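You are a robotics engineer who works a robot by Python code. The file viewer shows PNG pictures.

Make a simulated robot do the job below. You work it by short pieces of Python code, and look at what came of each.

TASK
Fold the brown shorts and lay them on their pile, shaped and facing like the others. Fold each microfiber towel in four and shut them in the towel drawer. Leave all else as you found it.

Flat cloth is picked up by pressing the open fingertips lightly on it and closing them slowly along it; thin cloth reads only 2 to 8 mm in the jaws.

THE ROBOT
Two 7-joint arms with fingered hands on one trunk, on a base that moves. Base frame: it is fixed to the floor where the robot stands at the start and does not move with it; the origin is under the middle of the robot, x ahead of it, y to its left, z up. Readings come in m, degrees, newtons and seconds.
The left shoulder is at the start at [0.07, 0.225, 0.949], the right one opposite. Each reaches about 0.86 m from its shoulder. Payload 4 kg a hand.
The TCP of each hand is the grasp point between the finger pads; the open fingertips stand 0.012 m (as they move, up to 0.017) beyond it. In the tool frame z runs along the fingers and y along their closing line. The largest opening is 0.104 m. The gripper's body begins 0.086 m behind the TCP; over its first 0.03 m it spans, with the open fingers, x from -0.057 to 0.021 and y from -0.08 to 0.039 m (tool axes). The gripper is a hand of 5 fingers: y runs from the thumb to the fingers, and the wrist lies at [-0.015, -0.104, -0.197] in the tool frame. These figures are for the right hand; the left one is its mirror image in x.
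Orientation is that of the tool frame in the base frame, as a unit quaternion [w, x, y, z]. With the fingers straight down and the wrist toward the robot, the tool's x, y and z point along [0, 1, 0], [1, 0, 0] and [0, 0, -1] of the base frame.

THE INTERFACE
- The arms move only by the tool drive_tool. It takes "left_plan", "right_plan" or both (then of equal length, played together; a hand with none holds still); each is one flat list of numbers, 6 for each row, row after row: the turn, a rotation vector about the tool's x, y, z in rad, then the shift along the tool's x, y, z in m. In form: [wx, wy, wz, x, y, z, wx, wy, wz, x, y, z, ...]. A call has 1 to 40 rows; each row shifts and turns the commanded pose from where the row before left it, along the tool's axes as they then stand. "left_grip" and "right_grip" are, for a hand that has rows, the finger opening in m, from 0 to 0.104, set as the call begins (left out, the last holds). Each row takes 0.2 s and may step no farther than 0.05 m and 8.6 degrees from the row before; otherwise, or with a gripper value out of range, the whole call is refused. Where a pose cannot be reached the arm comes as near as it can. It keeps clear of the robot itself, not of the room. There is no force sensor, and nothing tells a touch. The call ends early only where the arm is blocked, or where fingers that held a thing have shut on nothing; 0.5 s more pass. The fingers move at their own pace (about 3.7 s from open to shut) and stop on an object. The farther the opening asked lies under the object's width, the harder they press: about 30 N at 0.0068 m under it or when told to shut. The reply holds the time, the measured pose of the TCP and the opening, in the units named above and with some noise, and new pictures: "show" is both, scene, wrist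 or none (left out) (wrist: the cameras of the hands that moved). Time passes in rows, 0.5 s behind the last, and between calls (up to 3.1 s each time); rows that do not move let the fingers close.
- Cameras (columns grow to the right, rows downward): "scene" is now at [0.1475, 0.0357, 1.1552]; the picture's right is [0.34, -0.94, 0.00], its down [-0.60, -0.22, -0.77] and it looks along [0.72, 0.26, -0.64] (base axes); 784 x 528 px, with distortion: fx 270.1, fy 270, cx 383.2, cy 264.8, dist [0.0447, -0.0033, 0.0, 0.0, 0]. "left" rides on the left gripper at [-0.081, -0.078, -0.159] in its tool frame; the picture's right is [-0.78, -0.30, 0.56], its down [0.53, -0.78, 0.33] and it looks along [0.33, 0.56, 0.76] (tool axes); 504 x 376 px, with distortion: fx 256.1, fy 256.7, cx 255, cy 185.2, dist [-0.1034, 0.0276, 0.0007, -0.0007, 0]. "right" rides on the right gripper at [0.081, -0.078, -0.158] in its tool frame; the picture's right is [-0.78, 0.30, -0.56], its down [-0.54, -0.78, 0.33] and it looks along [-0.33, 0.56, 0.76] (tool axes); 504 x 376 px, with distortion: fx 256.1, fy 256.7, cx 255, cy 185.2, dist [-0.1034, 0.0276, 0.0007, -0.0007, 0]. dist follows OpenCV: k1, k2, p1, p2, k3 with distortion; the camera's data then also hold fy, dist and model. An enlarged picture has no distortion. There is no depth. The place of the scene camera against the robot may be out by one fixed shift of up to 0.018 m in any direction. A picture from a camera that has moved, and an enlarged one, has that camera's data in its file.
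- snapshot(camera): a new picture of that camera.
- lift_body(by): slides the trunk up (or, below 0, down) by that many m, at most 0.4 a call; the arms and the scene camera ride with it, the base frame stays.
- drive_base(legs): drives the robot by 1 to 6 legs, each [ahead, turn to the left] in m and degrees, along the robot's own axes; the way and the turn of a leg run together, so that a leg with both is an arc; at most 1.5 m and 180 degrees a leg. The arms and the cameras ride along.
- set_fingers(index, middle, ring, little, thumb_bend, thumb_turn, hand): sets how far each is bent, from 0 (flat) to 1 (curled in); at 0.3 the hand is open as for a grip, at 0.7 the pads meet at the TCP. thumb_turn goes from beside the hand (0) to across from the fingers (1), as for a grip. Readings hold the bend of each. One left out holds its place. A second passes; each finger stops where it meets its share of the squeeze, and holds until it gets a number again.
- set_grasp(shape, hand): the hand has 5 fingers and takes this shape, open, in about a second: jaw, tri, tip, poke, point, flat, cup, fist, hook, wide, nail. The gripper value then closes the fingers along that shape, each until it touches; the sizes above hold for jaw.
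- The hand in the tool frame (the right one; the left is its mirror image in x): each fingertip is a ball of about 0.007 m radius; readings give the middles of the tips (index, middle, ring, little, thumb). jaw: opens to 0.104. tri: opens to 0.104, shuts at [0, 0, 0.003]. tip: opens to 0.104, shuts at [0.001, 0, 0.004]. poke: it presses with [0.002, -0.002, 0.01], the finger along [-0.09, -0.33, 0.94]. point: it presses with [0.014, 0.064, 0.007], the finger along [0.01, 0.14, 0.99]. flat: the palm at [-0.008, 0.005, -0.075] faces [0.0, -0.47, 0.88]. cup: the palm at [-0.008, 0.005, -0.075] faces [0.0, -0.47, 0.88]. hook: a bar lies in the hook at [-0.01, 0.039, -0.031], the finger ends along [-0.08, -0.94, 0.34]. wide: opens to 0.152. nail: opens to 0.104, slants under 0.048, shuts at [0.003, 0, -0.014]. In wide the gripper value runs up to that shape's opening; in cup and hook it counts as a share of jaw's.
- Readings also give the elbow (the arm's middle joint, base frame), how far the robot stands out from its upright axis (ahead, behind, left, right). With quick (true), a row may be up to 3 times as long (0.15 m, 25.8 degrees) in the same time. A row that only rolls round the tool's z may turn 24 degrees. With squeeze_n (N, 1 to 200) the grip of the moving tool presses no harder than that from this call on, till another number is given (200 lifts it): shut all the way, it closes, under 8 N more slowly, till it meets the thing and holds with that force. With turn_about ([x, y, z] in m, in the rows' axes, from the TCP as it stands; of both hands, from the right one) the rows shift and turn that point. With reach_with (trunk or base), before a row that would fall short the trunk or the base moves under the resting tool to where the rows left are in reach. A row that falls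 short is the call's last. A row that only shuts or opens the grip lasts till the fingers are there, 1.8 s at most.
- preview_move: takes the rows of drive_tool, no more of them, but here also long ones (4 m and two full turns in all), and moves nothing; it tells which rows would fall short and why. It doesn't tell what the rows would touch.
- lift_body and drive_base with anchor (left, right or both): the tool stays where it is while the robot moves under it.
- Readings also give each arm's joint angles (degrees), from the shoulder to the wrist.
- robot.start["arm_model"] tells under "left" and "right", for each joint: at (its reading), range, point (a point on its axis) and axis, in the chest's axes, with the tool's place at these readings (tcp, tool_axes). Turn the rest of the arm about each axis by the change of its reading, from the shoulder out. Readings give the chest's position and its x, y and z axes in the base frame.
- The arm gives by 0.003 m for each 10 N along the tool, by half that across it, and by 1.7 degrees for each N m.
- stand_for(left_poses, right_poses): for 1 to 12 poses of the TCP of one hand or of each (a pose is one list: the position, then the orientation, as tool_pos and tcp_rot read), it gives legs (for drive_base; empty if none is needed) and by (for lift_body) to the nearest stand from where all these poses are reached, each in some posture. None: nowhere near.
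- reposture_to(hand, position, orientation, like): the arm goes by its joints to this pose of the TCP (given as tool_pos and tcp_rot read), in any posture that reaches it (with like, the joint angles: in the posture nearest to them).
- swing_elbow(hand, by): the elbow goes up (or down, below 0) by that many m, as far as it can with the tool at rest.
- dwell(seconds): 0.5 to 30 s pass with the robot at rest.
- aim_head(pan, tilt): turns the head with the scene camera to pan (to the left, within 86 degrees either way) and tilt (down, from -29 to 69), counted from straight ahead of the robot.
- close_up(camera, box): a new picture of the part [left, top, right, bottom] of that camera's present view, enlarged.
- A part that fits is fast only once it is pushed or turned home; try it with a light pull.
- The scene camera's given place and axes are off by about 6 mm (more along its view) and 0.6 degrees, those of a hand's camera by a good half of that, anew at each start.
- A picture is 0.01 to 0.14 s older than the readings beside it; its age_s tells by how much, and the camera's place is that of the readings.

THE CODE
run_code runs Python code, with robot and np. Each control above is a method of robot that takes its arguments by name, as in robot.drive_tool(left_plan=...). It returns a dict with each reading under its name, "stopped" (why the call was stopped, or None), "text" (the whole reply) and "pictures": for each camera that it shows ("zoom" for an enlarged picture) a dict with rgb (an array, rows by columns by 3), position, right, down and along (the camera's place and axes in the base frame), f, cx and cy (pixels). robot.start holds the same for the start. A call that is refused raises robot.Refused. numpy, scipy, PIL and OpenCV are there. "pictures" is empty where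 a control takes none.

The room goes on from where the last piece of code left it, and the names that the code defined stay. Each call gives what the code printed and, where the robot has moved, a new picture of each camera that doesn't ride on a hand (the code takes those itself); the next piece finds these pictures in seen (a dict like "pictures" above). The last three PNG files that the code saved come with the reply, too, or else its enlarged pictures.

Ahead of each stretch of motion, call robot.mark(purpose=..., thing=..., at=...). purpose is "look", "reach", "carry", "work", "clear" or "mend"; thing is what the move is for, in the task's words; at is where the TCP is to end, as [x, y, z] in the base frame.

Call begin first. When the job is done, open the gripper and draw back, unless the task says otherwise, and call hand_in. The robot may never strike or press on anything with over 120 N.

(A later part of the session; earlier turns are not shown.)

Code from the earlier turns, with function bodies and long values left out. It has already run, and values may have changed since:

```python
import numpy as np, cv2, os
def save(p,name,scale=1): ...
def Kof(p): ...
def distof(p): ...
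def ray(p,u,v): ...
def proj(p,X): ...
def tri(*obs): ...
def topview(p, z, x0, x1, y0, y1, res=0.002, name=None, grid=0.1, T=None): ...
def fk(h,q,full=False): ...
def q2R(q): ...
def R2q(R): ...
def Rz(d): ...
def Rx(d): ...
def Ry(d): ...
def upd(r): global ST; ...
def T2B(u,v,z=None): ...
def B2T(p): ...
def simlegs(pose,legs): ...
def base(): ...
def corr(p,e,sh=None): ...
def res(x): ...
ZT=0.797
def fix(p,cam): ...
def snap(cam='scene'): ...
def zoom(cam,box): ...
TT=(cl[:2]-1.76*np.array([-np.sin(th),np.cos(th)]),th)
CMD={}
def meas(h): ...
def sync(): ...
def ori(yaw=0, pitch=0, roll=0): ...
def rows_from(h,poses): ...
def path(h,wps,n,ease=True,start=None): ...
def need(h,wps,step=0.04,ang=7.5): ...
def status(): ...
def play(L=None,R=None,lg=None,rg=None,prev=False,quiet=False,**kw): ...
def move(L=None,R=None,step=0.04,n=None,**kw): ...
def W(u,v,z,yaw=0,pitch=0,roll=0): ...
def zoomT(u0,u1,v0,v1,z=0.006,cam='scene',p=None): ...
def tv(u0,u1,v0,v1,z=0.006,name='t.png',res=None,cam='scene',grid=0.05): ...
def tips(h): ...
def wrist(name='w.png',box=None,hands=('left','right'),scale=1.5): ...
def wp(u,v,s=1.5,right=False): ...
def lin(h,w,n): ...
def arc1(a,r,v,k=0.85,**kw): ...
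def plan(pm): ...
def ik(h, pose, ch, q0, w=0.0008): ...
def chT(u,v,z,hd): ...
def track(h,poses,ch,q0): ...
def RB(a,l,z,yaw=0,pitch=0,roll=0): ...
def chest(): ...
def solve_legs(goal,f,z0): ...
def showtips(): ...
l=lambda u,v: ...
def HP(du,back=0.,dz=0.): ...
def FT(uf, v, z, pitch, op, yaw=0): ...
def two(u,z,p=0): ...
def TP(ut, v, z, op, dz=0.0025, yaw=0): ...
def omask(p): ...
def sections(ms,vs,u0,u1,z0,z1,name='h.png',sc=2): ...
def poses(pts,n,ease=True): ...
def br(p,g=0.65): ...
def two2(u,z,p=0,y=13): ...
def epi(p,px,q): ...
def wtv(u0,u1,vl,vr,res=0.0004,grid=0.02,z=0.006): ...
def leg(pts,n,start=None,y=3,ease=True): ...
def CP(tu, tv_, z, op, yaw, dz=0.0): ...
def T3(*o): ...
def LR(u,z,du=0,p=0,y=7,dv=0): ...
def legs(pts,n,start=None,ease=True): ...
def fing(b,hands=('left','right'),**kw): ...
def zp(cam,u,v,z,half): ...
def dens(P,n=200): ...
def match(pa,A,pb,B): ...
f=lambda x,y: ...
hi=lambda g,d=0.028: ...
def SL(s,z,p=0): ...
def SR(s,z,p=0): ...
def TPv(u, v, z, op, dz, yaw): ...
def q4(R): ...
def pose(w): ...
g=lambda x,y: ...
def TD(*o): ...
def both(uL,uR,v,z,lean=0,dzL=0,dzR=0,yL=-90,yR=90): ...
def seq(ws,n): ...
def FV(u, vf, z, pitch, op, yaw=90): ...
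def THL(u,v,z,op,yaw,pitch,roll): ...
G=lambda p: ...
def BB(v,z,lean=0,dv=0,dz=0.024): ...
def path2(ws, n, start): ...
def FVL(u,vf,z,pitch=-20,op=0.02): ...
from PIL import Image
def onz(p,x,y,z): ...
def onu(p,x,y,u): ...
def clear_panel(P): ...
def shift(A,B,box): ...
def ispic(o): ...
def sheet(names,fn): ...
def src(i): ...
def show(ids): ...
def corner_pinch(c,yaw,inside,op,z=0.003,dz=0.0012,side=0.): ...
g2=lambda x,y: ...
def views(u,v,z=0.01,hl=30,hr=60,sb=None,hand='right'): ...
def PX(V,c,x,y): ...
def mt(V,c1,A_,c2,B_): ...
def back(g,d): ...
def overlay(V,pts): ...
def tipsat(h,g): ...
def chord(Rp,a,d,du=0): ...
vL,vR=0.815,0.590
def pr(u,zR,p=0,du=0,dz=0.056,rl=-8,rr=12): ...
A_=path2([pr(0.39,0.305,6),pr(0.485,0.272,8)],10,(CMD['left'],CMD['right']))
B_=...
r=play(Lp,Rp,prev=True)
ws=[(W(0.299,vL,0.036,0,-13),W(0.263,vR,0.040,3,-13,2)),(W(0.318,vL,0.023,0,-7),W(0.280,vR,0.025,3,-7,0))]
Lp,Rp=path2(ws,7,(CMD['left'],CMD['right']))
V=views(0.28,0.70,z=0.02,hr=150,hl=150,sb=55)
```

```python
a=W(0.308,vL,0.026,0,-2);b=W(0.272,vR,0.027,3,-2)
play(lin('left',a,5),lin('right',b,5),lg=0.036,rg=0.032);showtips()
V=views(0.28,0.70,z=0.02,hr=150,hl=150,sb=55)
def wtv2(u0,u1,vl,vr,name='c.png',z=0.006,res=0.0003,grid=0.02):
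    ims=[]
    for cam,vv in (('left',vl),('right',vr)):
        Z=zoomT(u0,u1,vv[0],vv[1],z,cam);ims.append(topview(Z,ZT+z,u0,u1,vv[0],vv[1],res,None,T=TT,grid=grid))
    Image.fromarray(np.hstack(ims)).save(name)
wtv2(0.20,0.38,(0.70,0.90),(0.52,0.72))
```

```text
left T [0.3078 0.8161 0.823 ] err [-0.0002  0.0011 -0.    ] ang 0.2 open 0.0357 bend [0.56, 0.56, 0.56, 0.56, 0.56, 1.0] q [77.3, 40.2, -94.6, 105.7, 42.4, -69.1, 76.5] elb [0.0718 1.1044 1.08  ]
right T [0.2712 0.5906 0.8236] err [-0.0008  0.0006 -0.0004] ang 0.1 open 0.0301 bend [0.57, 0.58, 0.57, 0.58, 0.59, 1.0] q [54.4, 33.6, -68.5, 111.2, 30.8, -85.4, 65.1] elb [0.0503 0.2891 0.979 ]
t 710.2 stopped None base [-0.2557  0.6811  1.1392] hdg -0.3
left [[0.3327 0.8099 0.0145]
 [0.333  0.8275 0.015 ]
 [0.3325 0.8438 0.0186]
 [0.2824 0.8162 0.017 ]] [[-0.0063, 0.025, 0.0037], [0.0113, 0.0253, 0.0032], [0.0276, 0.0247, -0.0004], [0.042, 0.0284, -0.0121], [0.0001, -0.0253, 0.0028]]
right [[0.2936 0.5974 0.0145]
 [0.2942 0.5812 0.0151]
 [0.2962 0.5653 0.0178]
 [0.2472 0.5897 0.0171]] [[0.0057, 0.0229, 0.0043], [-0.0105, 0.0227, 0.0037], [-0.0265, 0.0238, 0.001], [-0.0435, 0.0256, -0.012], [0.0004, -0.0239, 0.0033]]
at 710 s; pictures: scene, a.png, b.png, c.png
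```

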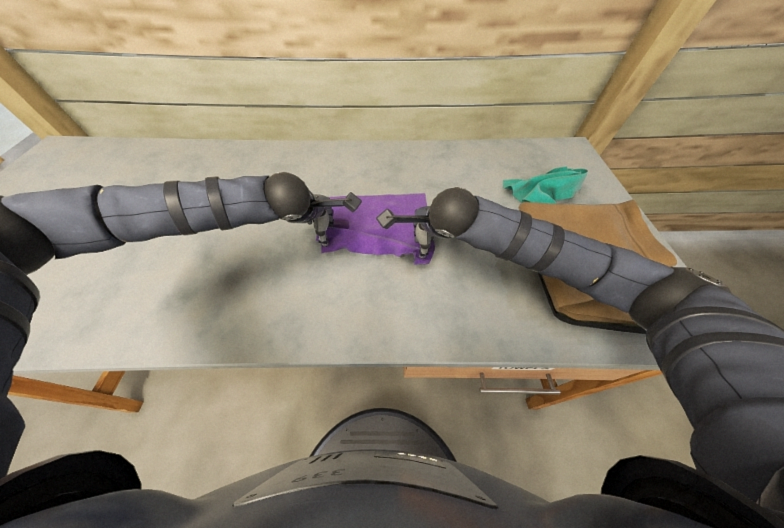

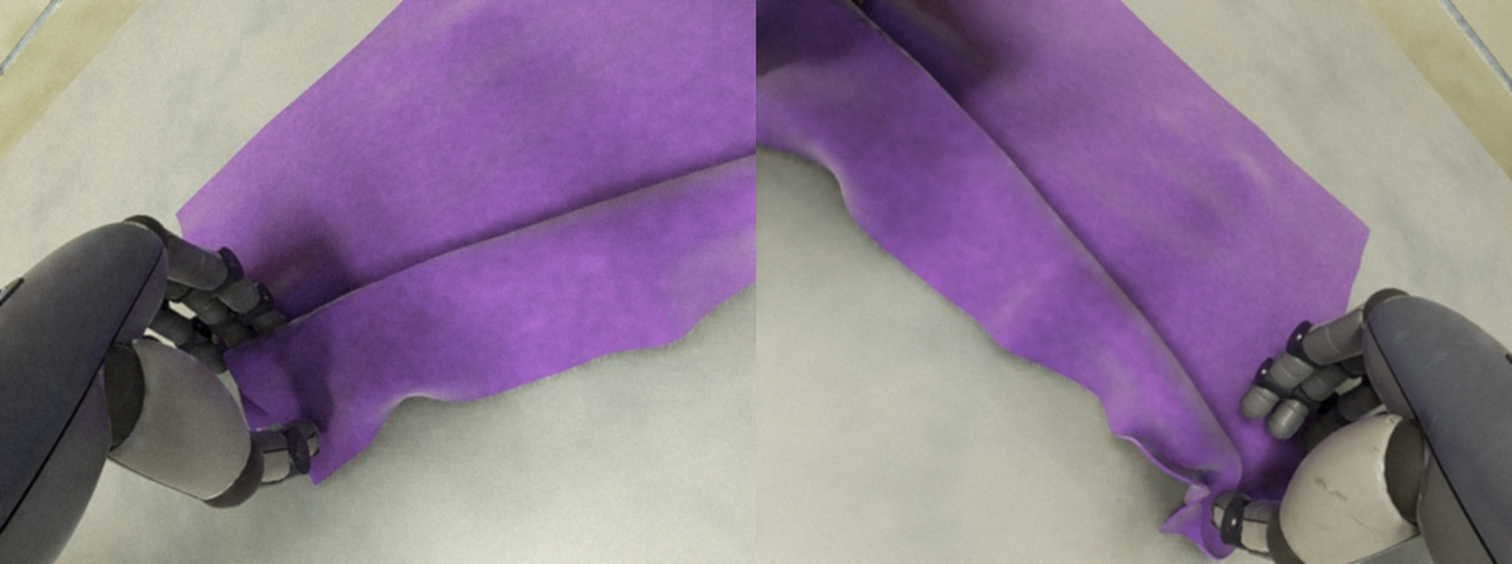

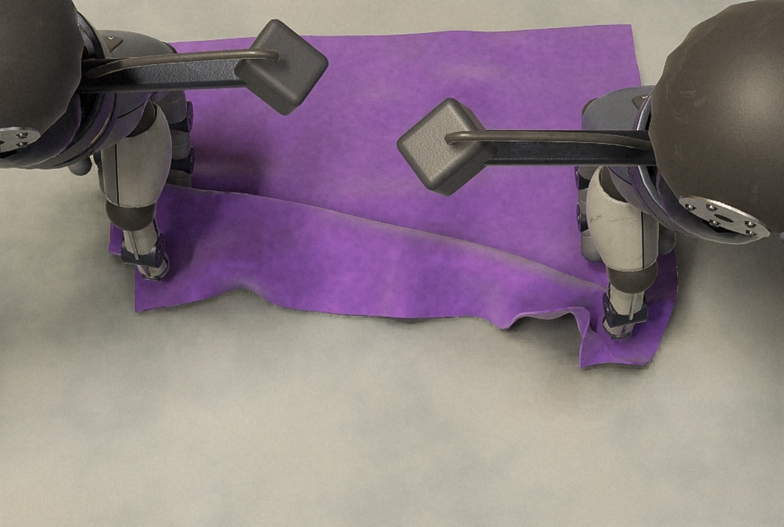

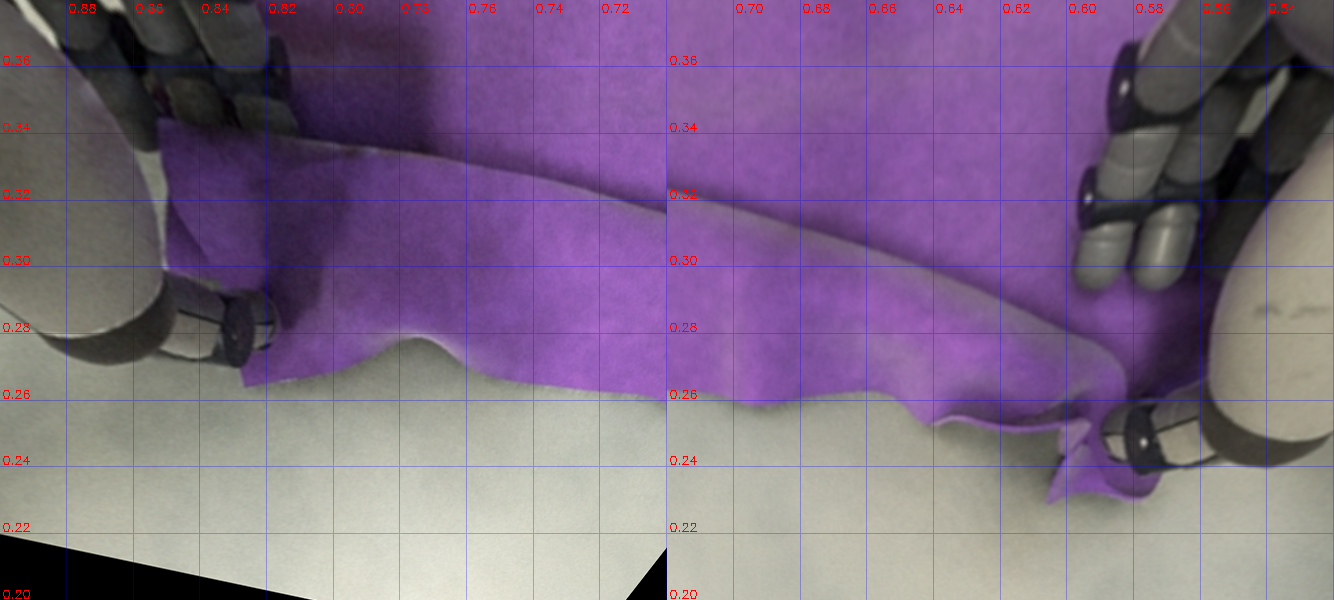

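```python
print('far corners',onz(V['left'],*PX(V,'L',177,215)[1:],ZT+0.003),onz(V['right'],*PX(V,'R',1370,230)[1:],ZT+0.003))
a0=TP(0.277,0.818,0.014,0.036,0.003,0);a1=TP(0.277,0.818,0.0028,0.036,0.004,0)
b0=TP(0.245,0.590,0.014,0.032,0.003,3);b1=TP(0.245,0.590,0.0032,0.032,0.007,3)
play([a0]+path('left',[a1],2,False,a0),[b0]+path('right',[b1],2,False,b0),quiet=True);showtips()
n=12
Lp=[TP(0.277-0.070*k/n,0.818+0.012*k/n,0.0028,0.036+0.064*k/n,0.004,0) for k in range(1,n+1)]
Rp=[TP(0.245-0.040*min(k,8)/8,0.590-0.016*min(k,8)/8,0.0032,0.032+0.040*min(k,8)/8,0.007,3) for k in range(1,n+1)]
play(Lp,Rp,lg=0.100,rg=0.072);showtips()
V=views(0.28,0.70,z=0.02,hr=150,hl=150,sb=62)
wtv2(0.16,0.36,(0.70,0.90),(0.52,0.72))
```

```text
far corners [0.4604 0.8579 0.8   ] [0.4789 0.5621 0.8   ]
left [[0.3266 0.8123 0.0088]
 [0.3269 0.8299 0.0093]
 [0.3259 0.8462 0.0129]
 [0.277  0.8175 0.0047]] [[-0.0063, 0.025, 0.0037], [0.0113, 0.0253, 0.0032], [0.0276, 0.0247, -0.0004], [0.042, 0.0284, -0.0121], [-0.0011, -0.0248, 0.0038]]
right [[0.2888 0.5988 0.012 ]
 [0.2893 0.5826 0.0126]
 [0.2908 0.5667 0.0154]
 [0.2438 0.5897 0.0072]] [[0.0057, 0.0229, 0.0043], [-0.0105, 0.0227, 0.0037], [-0.0265, 0.0238, 0.001], [-0.0435, 0.0256, -0.012], [-0.0011, -0.0227, 0.0022]]
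left T [0.2644 0.8299 0.8124] err [ 0.0001 -0.0001  0.0006] ang 0.3 open 0.0933 bend [0.32, 0.31, 0.32, 0.32, 0.38, 0.98] q [74.6, 46.0, -96.9, 116.9, 32.6, -70.9, 84.0] elb [0.0482 1.13   1.071 ]
right T [0.2473 0.5776 0.816 ] err [-0.0008  0.0014  0.0023] ang 0.3 open 0.0716 bend [0.43, 0.42, 0.42, 0.43, 0.43, 0.99] q [49.6, 38.5, -70.1, 119.8, 20.7, -83.6, 69.4] elb [0.0247 0.2655 0.969 ]
t 714.9 stopped None base [-0.2561  0.6813  1.1381] hdg -0.3
left [[0.3213 0.8245 0.0075]
 [0.3208 0.8405 0.0058]
 [0.3215 0.858  0.009 ]
 [0.2076 0.8298 0.0034]] [[-0.0054, 0.0568, 0.0028], [0.0106, 0.0563, 0.0044], [0.0281, 0.0571, 0.0011], [0.0434, 0.0562, -0.0174], [0.0, -0.057, 0.0032]]
right [[0.2902 0.5862 0.0117]
 [0.2908 0.5696 0.0127]
 [0.2928 0.5526 0.0162]
 [0.2055 0.5742 0.0055]] [[0.006, 0.0432, 0.0038], [-0.0106, 0.0429, 0.0028], [-0.0277, 0.0442, -0.0006], [-0.0428, 0.0442, -0.0128], [-0.001, -0.0423, 0.0031]]
at 715 s; pictures: scene, a.png, b.png, c.png
```

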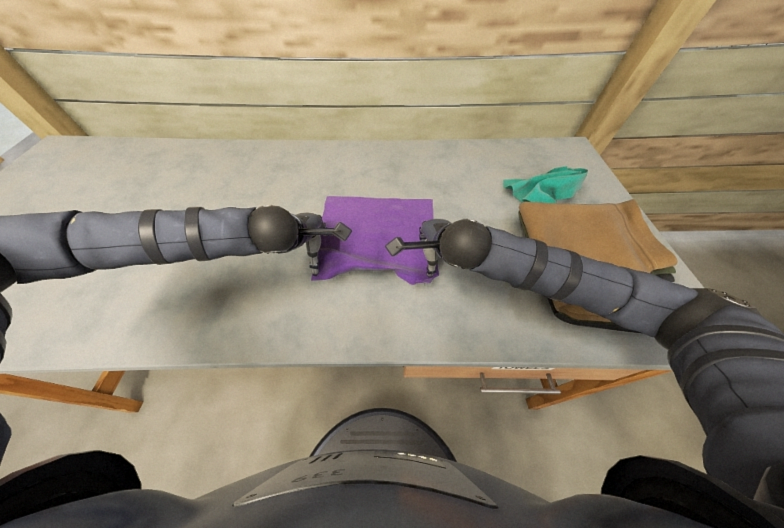

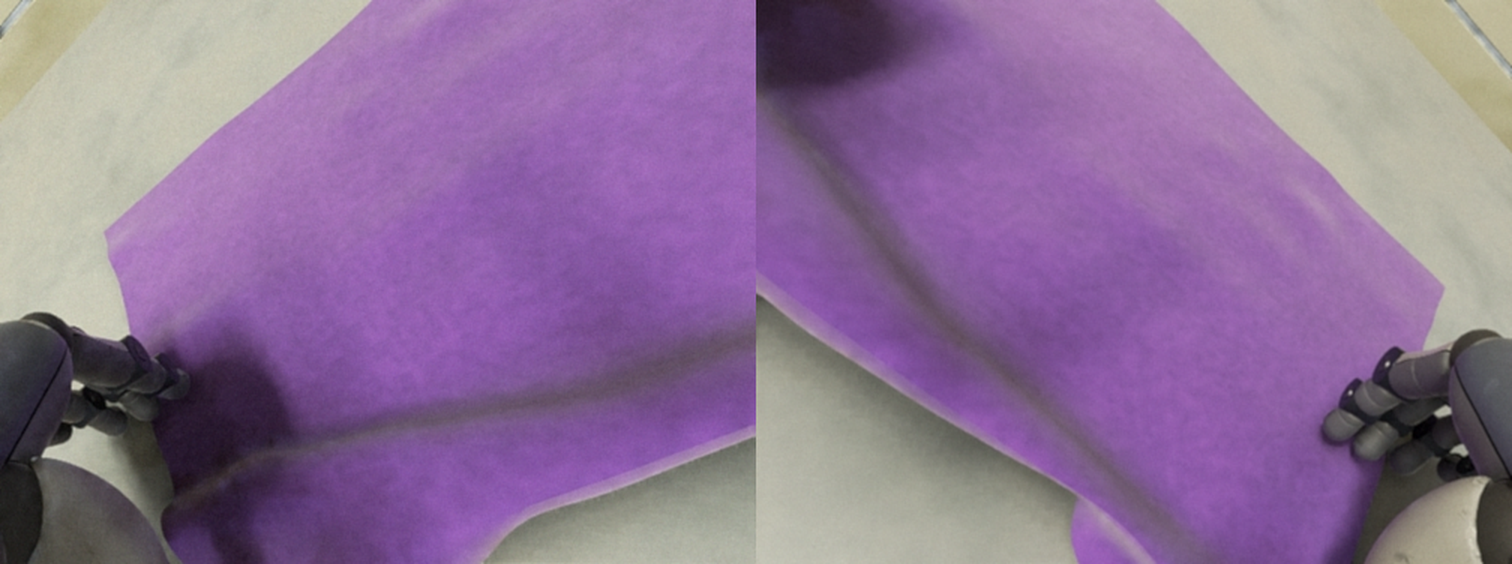

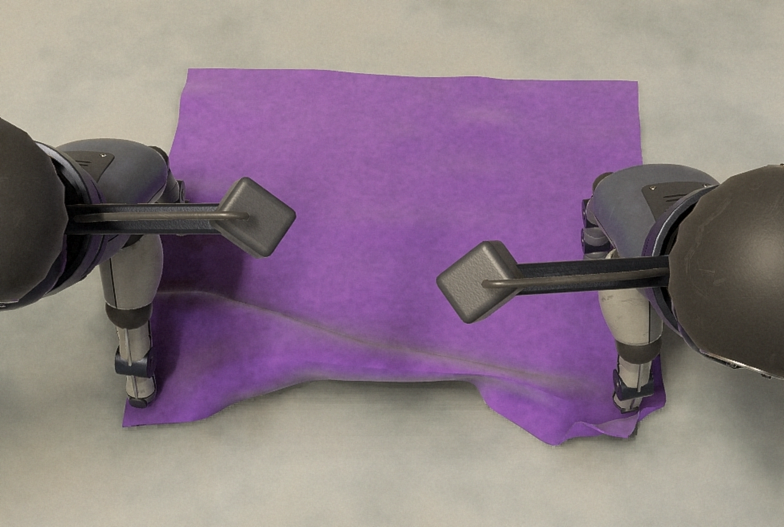

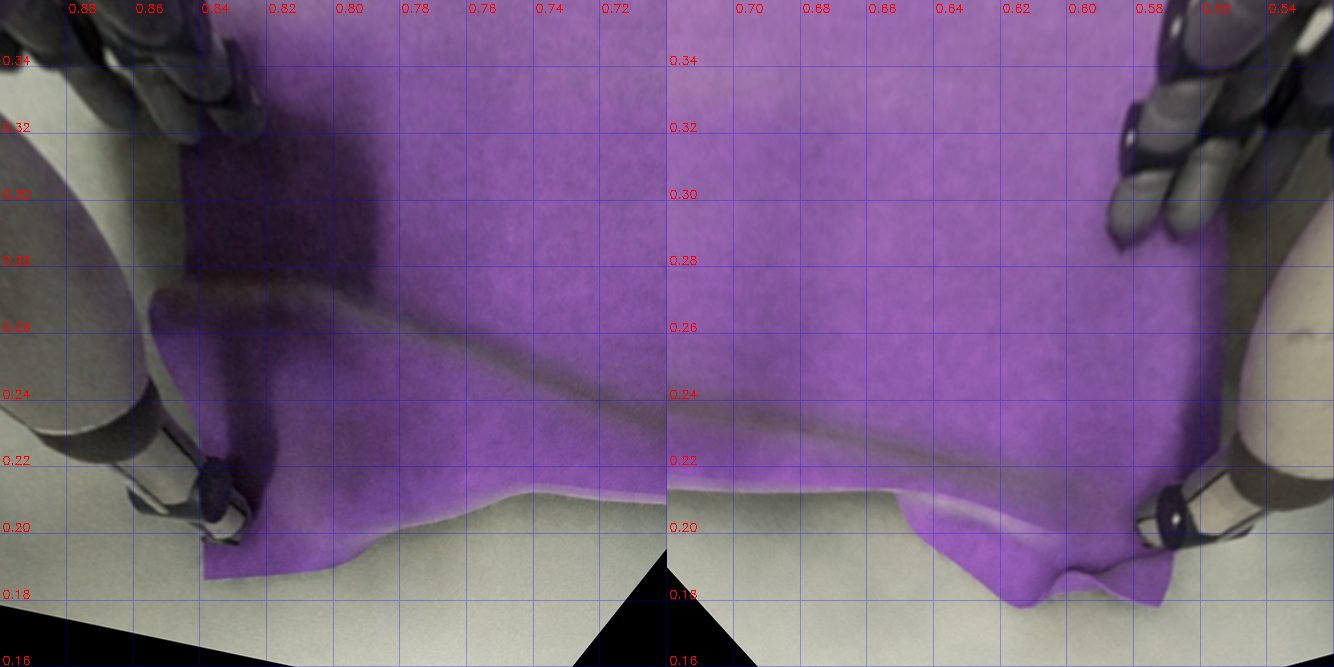

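```python
a=TP(0.183,0.845,0.0026,0.100,0.005,0);b=TP(0.186,0.553,0.0030,0.072,0.007,3)
play(path('left',[a],7),path('right',[b],7));showtips()
V=views(0.21,0.70,z=0.01,hr=150,hl=150,sb=70)
wtv2(0.12,0.32,(0.70,0.90),(0.52,0.72))
```

```text
left T [0.2403 0.8457 0.8122] err [0.     0.0007 0.0001] ang 0.4 open 0.0967 bend [0.32, 0.31, 0.32, 0.32, 0.33, 0.98] q [73.2, 50.3, -97.3, 122.3, 29.8, -71.7, 85.3] elb [0.0296 1.1478 1.071 ]
right T [0.2285 0.557  0.8162] err [-0.0005  0.0017  0.0027] ang 0.2 open 0.0744 bend [0.43, 0.42, 0.42, 0.43, 0.41, 0.99] q [48.4, 43.5, -70.6, 124.4, 20.6, -82.8, 71.0] elb [0.0073 0.2428 0.976 ]
t 717.0 stopped None base [-0.2562  0.6815  1.1387] hdg -0.3
left [[0.2972 0.8405 0.0077]
 [0.2967 0.8565 0.006 ]
 [0.2973 0.874  0.0093]
 [0.1834 0.8462 0.0031]] [[-0.0054, 0.0568, 0.0028], [0.0106, 0.0563, 0.0044], [0.0281, 0.0571, 0.0011], [0.0434, 0.0562, -0.0174], [0.0008, -0.0571, 0.0028]]
right [[0.2715 0.5654 0.0119]
 [0.272  0.5488 0.0129]
 [0.274  0.5318 0.0163]
 [0.1859 0.5545 0.0042]] [[0.006, 0.0432, 0.0038], [-0.0106, 0.0429, 0.0028], [-0.0277, 0.0442, -0.0006], [-0.0428, 0.0442, -0.0128], [-0.0002, -0.0432, 0.0045]]
at 717 s; pictures: scene, a.png, b.png, c.png
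```

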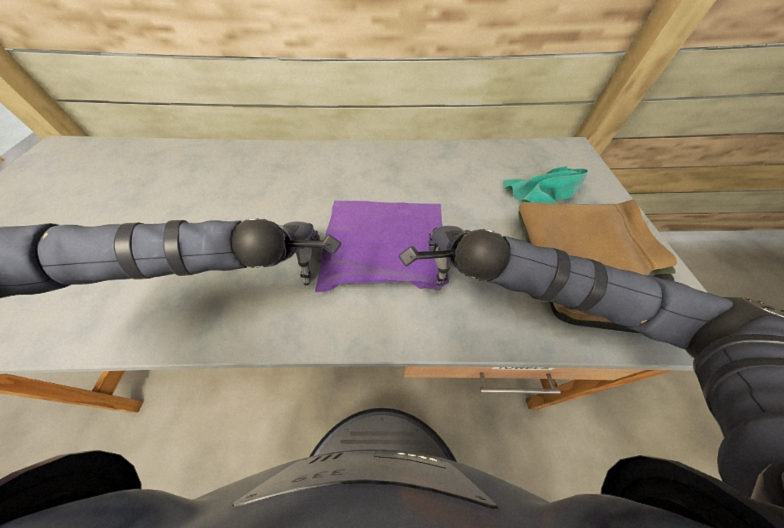

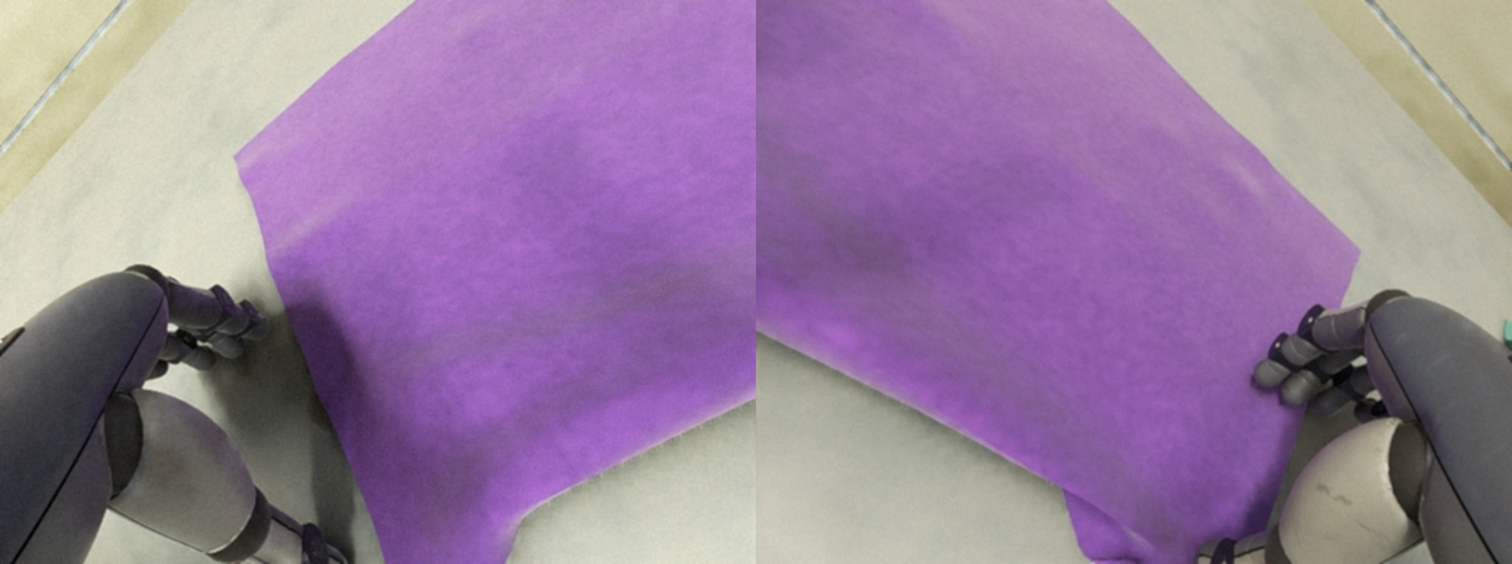

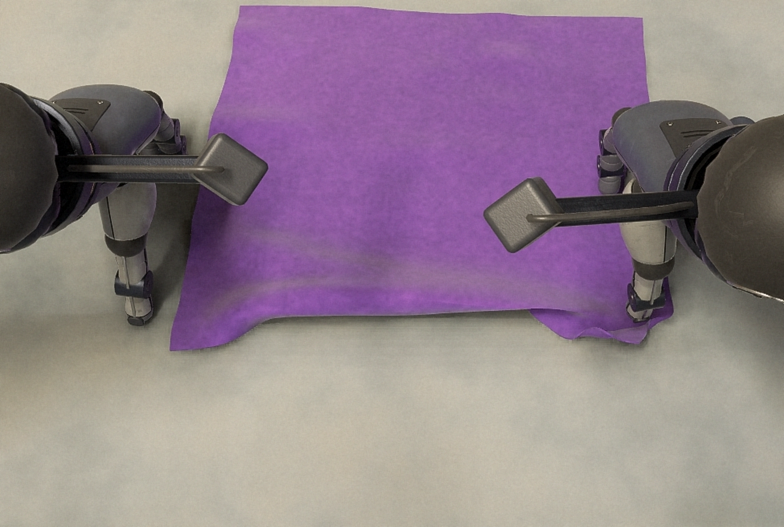

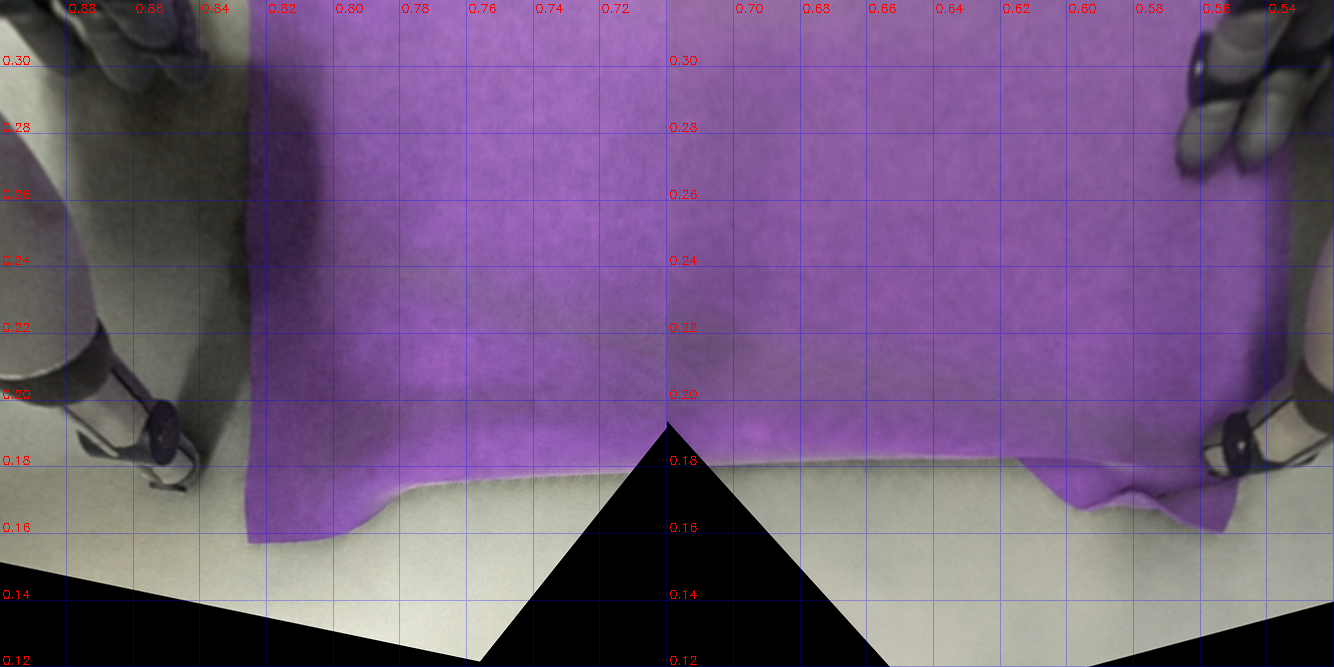

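```python
fl=onz(V['left'],*PX(V,'L',233,157)[1:],ZT+0.004);fr=onz(V['right'],*PX(V,'R',1361,250)[1:],ZT+0.004)
print(fl,fr,T3(PX(V,'L',233,157),PX(V,'S',240,6)),T3(PX(V,'R',1361,250),PX(V,'S',642,18)),onz(V['scene'],240,6,ZT+0.004),onz(V['scene'],642,18,ZT+0.004))
gL=TPv(0.291,0.801,0.0035,0.054,0.0004,0);gR=TPv(0.281,0.558,0.0035,0.054,0.0004,0)
Lw=[hi(CMD['left'],0.02),hi(gL,0.026)];Rw=[hi(CMD['right'],0.022),hi(gR,0.028)]
robot.mark(purpose='reach',thing='purple microfiber towel',at=[float(x) for x in gR[0]])
play(path('left',Lw,8),path('right',Rw,8),lg=0.054,rg=0.054);showtips()
wtv2(0.13,0.47,(0.70,0.88),(0.49,0.67),res=0.0004,z=0.004)
Z=tv(0.10,0.48,0.49,0.87,z=0.004,grid=0.02)
```

```text
[0.4489 0.8191 0.801 ] [0.4348 0.5237 0.801 ] (array([0.4358, 0.8169, 0.0115]), array([0.0002, 0.0002])) (array([0.4279, 0.5265, 0.008 ]), array([0.0003, 0.0003])) [0.4442 0.8193 0.801 ] [0.4326 0.5256 0.801 ]
left T [0.2913 0.8009 0.837 ] err [ 0.0003 -0.0001  0.0003] ang 0.3 open 0.0542 bend [0.49, 0.49, 0.49, 0.49, 0.49, 1.0] q [77.7, 39.8, -94.3, 110.9, 39.4, -73.0, 80.8] elb [0.0735 1.1021 1.08  ]
right T [0.2799 0.5588 0.8393] err [-0.0011  0.0008  0.0006] ang 0.3 open 0.053 bend [0.49, 0.49, 0.49, 0.49, 0.5, 1.0] q [54.3, 38.0, -66.1, 113.6, 30.4, -85.1, 65.4] elb [0.0391 0.2675 0.987 ]
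t 719.3 stopped None base [-0.256   0.6812  1.1385] hdg -0.3
left [[0.3251 0.795  0.0289]
 [0.3265 0.812  0.029 ]
 [0.3266 0.8278 0.0338]
 [0.2574 0.8007 0.0297]] [[-0.006, 0.0338, 0.0044], [0.011, 0.0352, 0.0043], [0.0268, 0.0354, -0.0006], [0.0424, 0.0371, -0.0117], [-0.0002, -0.0339, 0.003]]
right [[0.3142 0.5653 0.0321]
 [0.3146 0.5476 0.0319]
 [0.3143 0.5316 0.0353]
 [0.2463 0.5586 0.0328]] [[0.0064, 0.0343, 0.0035], [-0.0113, 0.0346, 0.0037], [-0.0273, 0.0343, 0.0003], [-0.0431, 0.0356, -0.012], [-0.0001, -0.0336, 0.0022]]
at 719 s; pictures: scene, c.png, t.png
```

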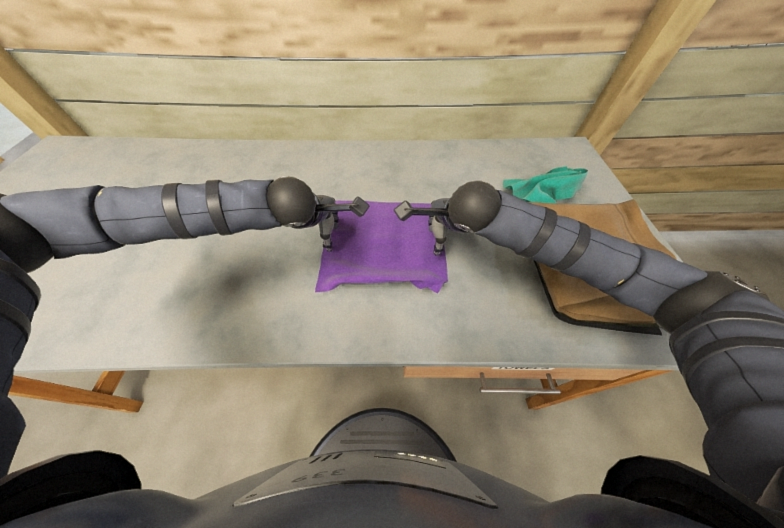

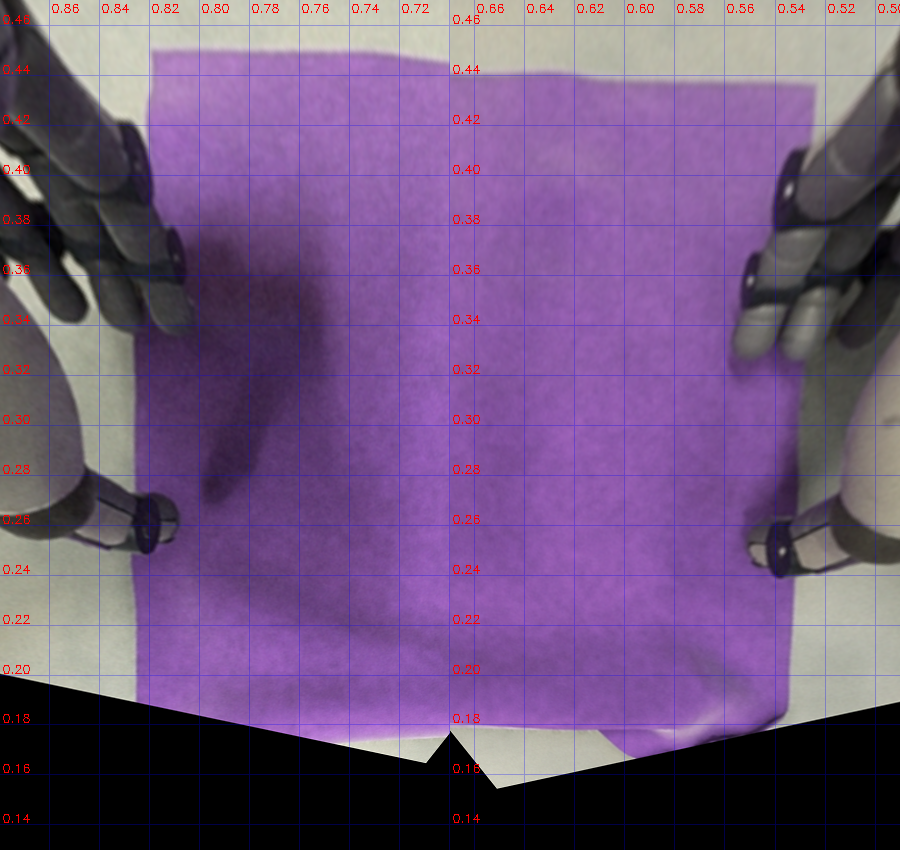

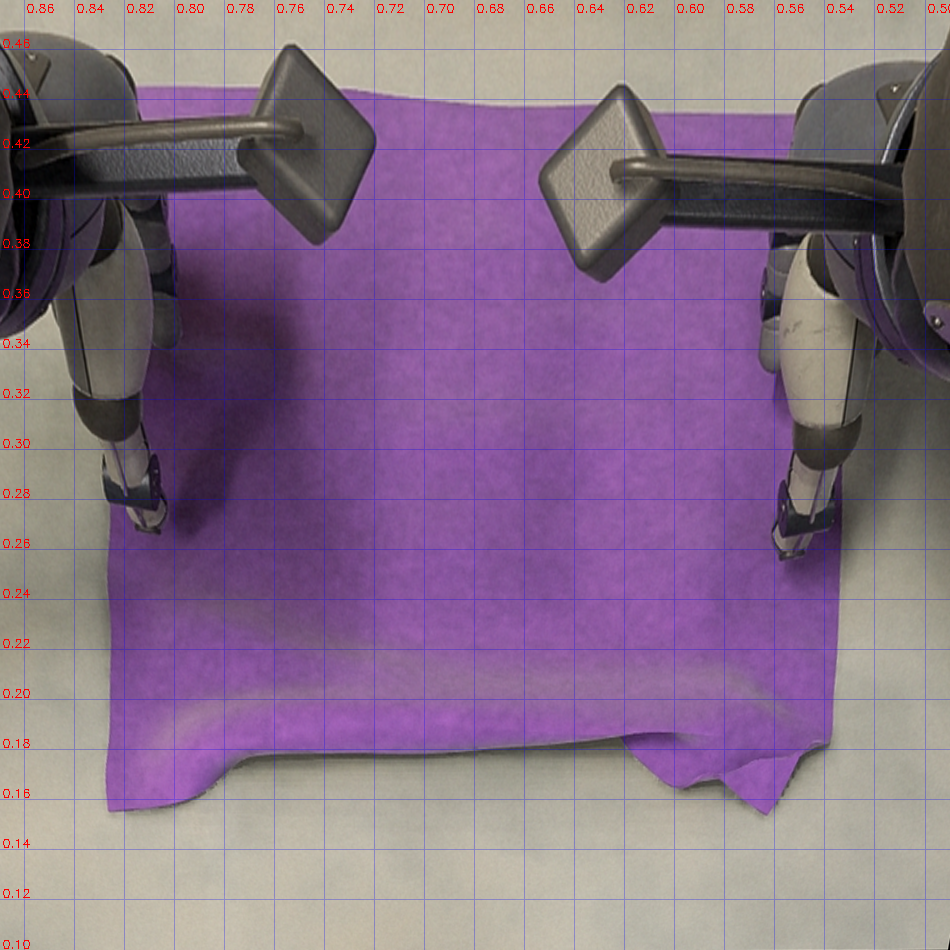

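```python
gL=TPv(0.300,0.799,0.0024,0.054,0.0012,-3);gR=TPv(0.2865,0.557,0.0028,0.054,0.0004,-3)
play(path('left',[hi(gL,0.012),gL],4),path('right',[hi(gR,0.012),gR],4));showtips()
robot.mark(purpose='work',thing='purple microfiber towel',at=[float(x) for x in gR[0]])
play([gL]*5,[gR]*5,lg=0.026,rg=0.026);showtips()
def near2(z=0.01,h=60,sb=62):
    a=B2T(CMD['left'][0]);b=B2T(CMD['right'][0])
    out={'left':zp('left',a[0],a[1],a[2]-ZT,h),'right':zp('right',b[0],b[1],b[2]-ZT,h)}
    Image.fromarray(np.hstack([out['left']['rgb'],out['right']['rgb']])).resize((1512,564),Image.LANCZOS).save('a.png')
    p=snap('scene');x,y=proj(p,T2B((a[0]+b[0])/2,(a[1]+b[1])/2,ZT+z))[0];s=sb
    out['scene']=zoom('scene',[max(0,x-s*1.49),max(0,y-s),min(783,x+s*1.49),min(527,y+s)]);Image.fromarray(out['scene']['rgb']).save('b.png')
    return out
V=near2()
```

```text
left T [0.3    0.7984 0.8128] err [-0.     -0.0006  0.0028] ang 0.2 open 0.0542 bend [0.49, 0.49, 0.49, 0.49, 0.49, 1.0] q [75.1, 39.1, -95.2, 107.3, 36.7, -67.8, 78.2] elb [0.0731 1.0991 1.069 ]
right T [0.2859 0.5581 0.813 ] err [-0.0006  0.0011  0.003 ] ang 0.5 open 0.053 bend [0.49, 0.49, 0.49, 0.49, 0.5, 1.0] q [52.5, 36.8, -68.2, 110.3, 26.5, -83.2, 68.6] elb [0.037  0.2738 0.978 ]
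t 720.4 stopped None base [-0.2571  0.6811  1.1397] hdg -0.3
left [[0.3335 0.7906 0.005 ]
 [0.3358 0.8075 0.0051]
 [0.3367 0.8233 0.0099]
 [0.2653 0.8006 0.0047]] [[-0.006, 0.0338, 0.0044], [0.011, 0.0352, 0.0043], [0.0268, 0.0354, -0.0006], [0.0424, 0.0371, -0.0117], [0.0004, -0.0348, 0.0035]]
right [[0.3205 0.5628 0.006 ]
 [0.3199 0.5451 0.0058]
 [0.3187 0.5291 0.0091]
 [0.2512 0.5601 0.0048]] [[0.0064, 0.0343, 0.0035], [-0.0113, 0.0346, 0.0037], [-0.0273, 0.0343, 0.0003], [-0.0431, 0.0356, -0.012], [0.0002, -0.0348, 0.0037]]
left T [0.3004 0.7986 0.812 ] err [ 0.0004 -0.0004  0.002 ] ang 0.2 open 0.0136 bend [0.69, 0.67, 0.7, 0.7, 0.64, 1.0] q [75.0, 39.1, -95.3, 107.4, 36.4, -67.9, 78.4] elb [0.0731 1.0991 1.068 ]
right T [0.286  0.5581 0.8119] err [-0.0005  0.0011  0.0019] ang 0.3 open 0.0118 bend [0.69, 0.68, 0.7, 0.7, 0.66, 1.0] q [52.4, 36.8, -68.2, 110.3, 26.6, -83.2, 68.6] elb [0.037  0.2738 0.977 ]
t 722.5 stopped None base [-0.2563  0.6811  1.1395] hdg -0.3
left [[0.311  0.7934 0.006 ]
 [0.3133 0.8094 0.0056]
 [0.309  0.8253 0.0067]
 [0.2868 0.8001 0.0059]] [[-0.0047, 0.0108, 0.0022], [0.0114, 0.0122, 0.0026], [0.0271, 0.0072, 0.0014], [0.0426, 0.0089, -0.0117], [0.0008, -0.0137, 0.0018]]
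right [[0.2959 0.5624 0.0052]
 [0.2964 0.5466 0.0051]
 [0.2916 0.5311 0.0081]
 [0.2783 0.5593 0.0068]] [[0.0048, 0.0097, 0.0028], [-0.011, 0.011, 0.0029], [-0.0267, 0.007, -0.0002], [-0.0418, 0.0084, -0.0119], [0.0008, -0.0077, 0.001]]
at 722 s; pictures: scene, a.png, b.png
```

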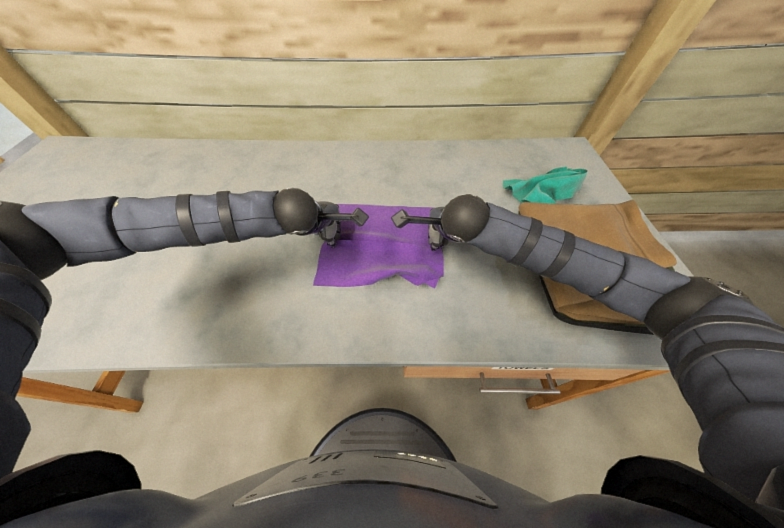

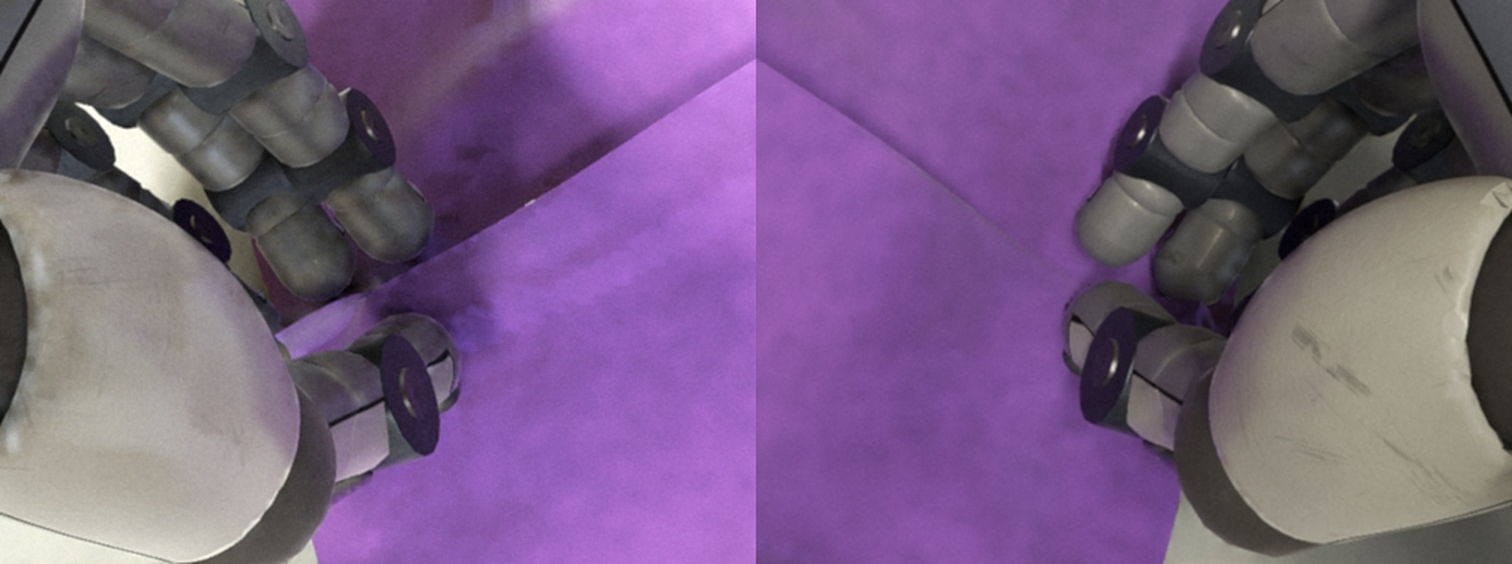

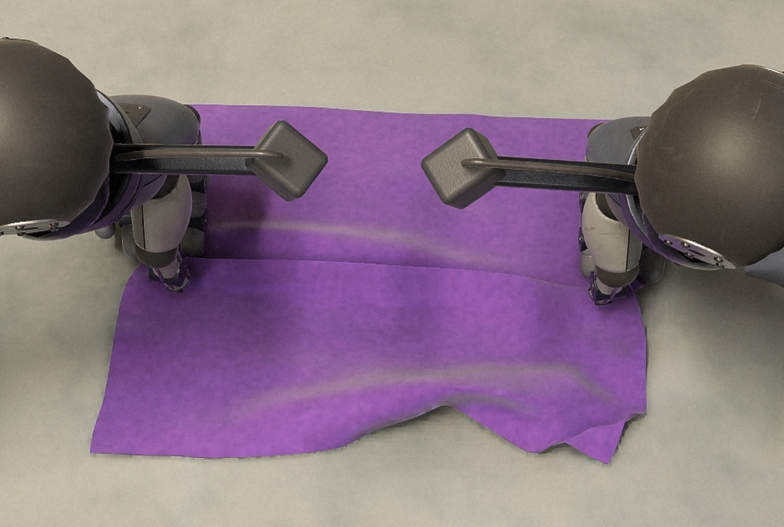

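```python
Z=tv(0.10,0.48,0.49,0.87,z=0.004,grid=0.02)
V=views(0.288,0.552,z=0.01,hr=35,hl=22,sb=14)
```

```text
at 722 s; pictures: t.png, a.png, b.png
```

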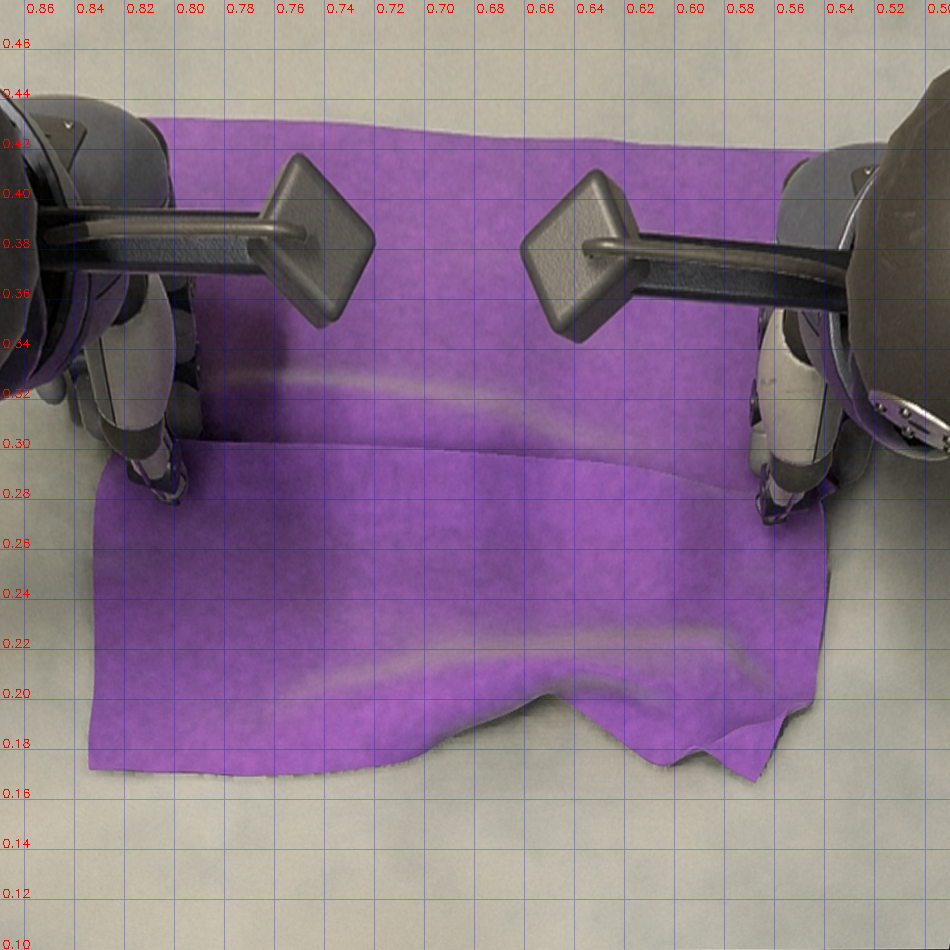

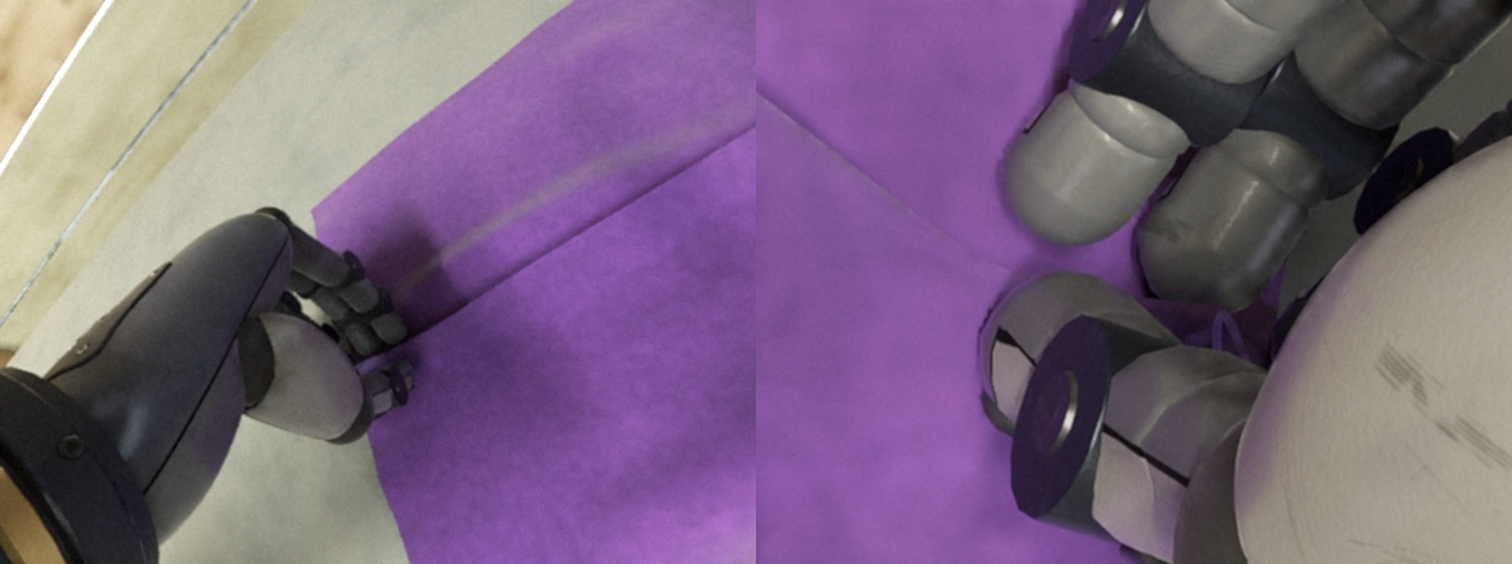

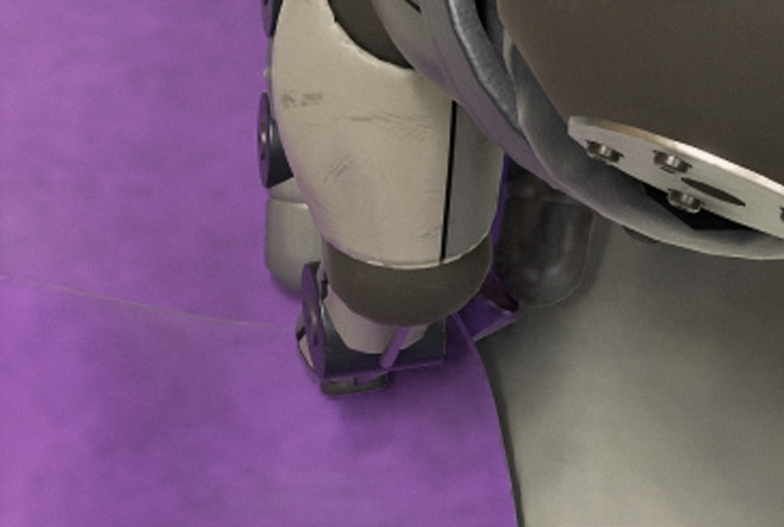

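```python
a=hi(gL,0.002);b=hi(gR,0.008)
play([hi(gL,0.001)]+[a]*4,[hi(gR,0.006)]+[b]*4,lg=0.003,rg=0.042);showtips()
V=near2()
```

```text
left T [0.3005 0.7988 0.8126] err [ 0.0005 -0.0002  0.0006] ang 0.2 open 0.0034 bend [0.7, 0.71, 0.71, 0.71, 0.69, 1.0] q [75.1, 39.2, -95.2, 107.5, 36.7, -68.0, 78.3] elb [0.0731 1.0991 1.069 ]
right T [0.2859 0.5582 0.8181] err [-0.0006  0.0012  0.0001] ang 0.3 open 0.04 bend [0.54, 0.54, 0.54, 0.54, 0.54, 1.0] q [52.9, 36.8, -67.7, 110.8, 27.3, -84.1, 68.3] elb [0.039  0.2735 0.98  ]
t 724.0 stopped None base [-0.2559  0.6811  1.1394] hdg -0.3
left [[0.3084 0.7914 0.0052]
 [0.3071 0.8094 0.0061]
 [0.3037 0.8258 0.0092]
 [0.2956 0.7991 0.0078]] [[-0.007, 0.0083, 0.0035], [0.0109, 0.006, 0.0026], [0.0271, 0.0019, -0.0006], [0.0433, 0.0033, -0.0122], [0.0, -0.0049, 0.0007]]
right [[0.3142 0.5622 0.0108]
 [0.3134 0.5462 0.0104]
 [0.3138 0.5284 0.0131]
 [0.2569 0.5594 0.0108]] [[0.0053, 0.028, 0.0035], [-0.0107, 0.028, 0.0039], [-0.0285, 0.0293, 0.0013], [-0.0425, 0.0301, -0.0123], [-0.0002, -0.0291, 0.0031]]
at 724 s; pictures: scene, a.png, b.png
```

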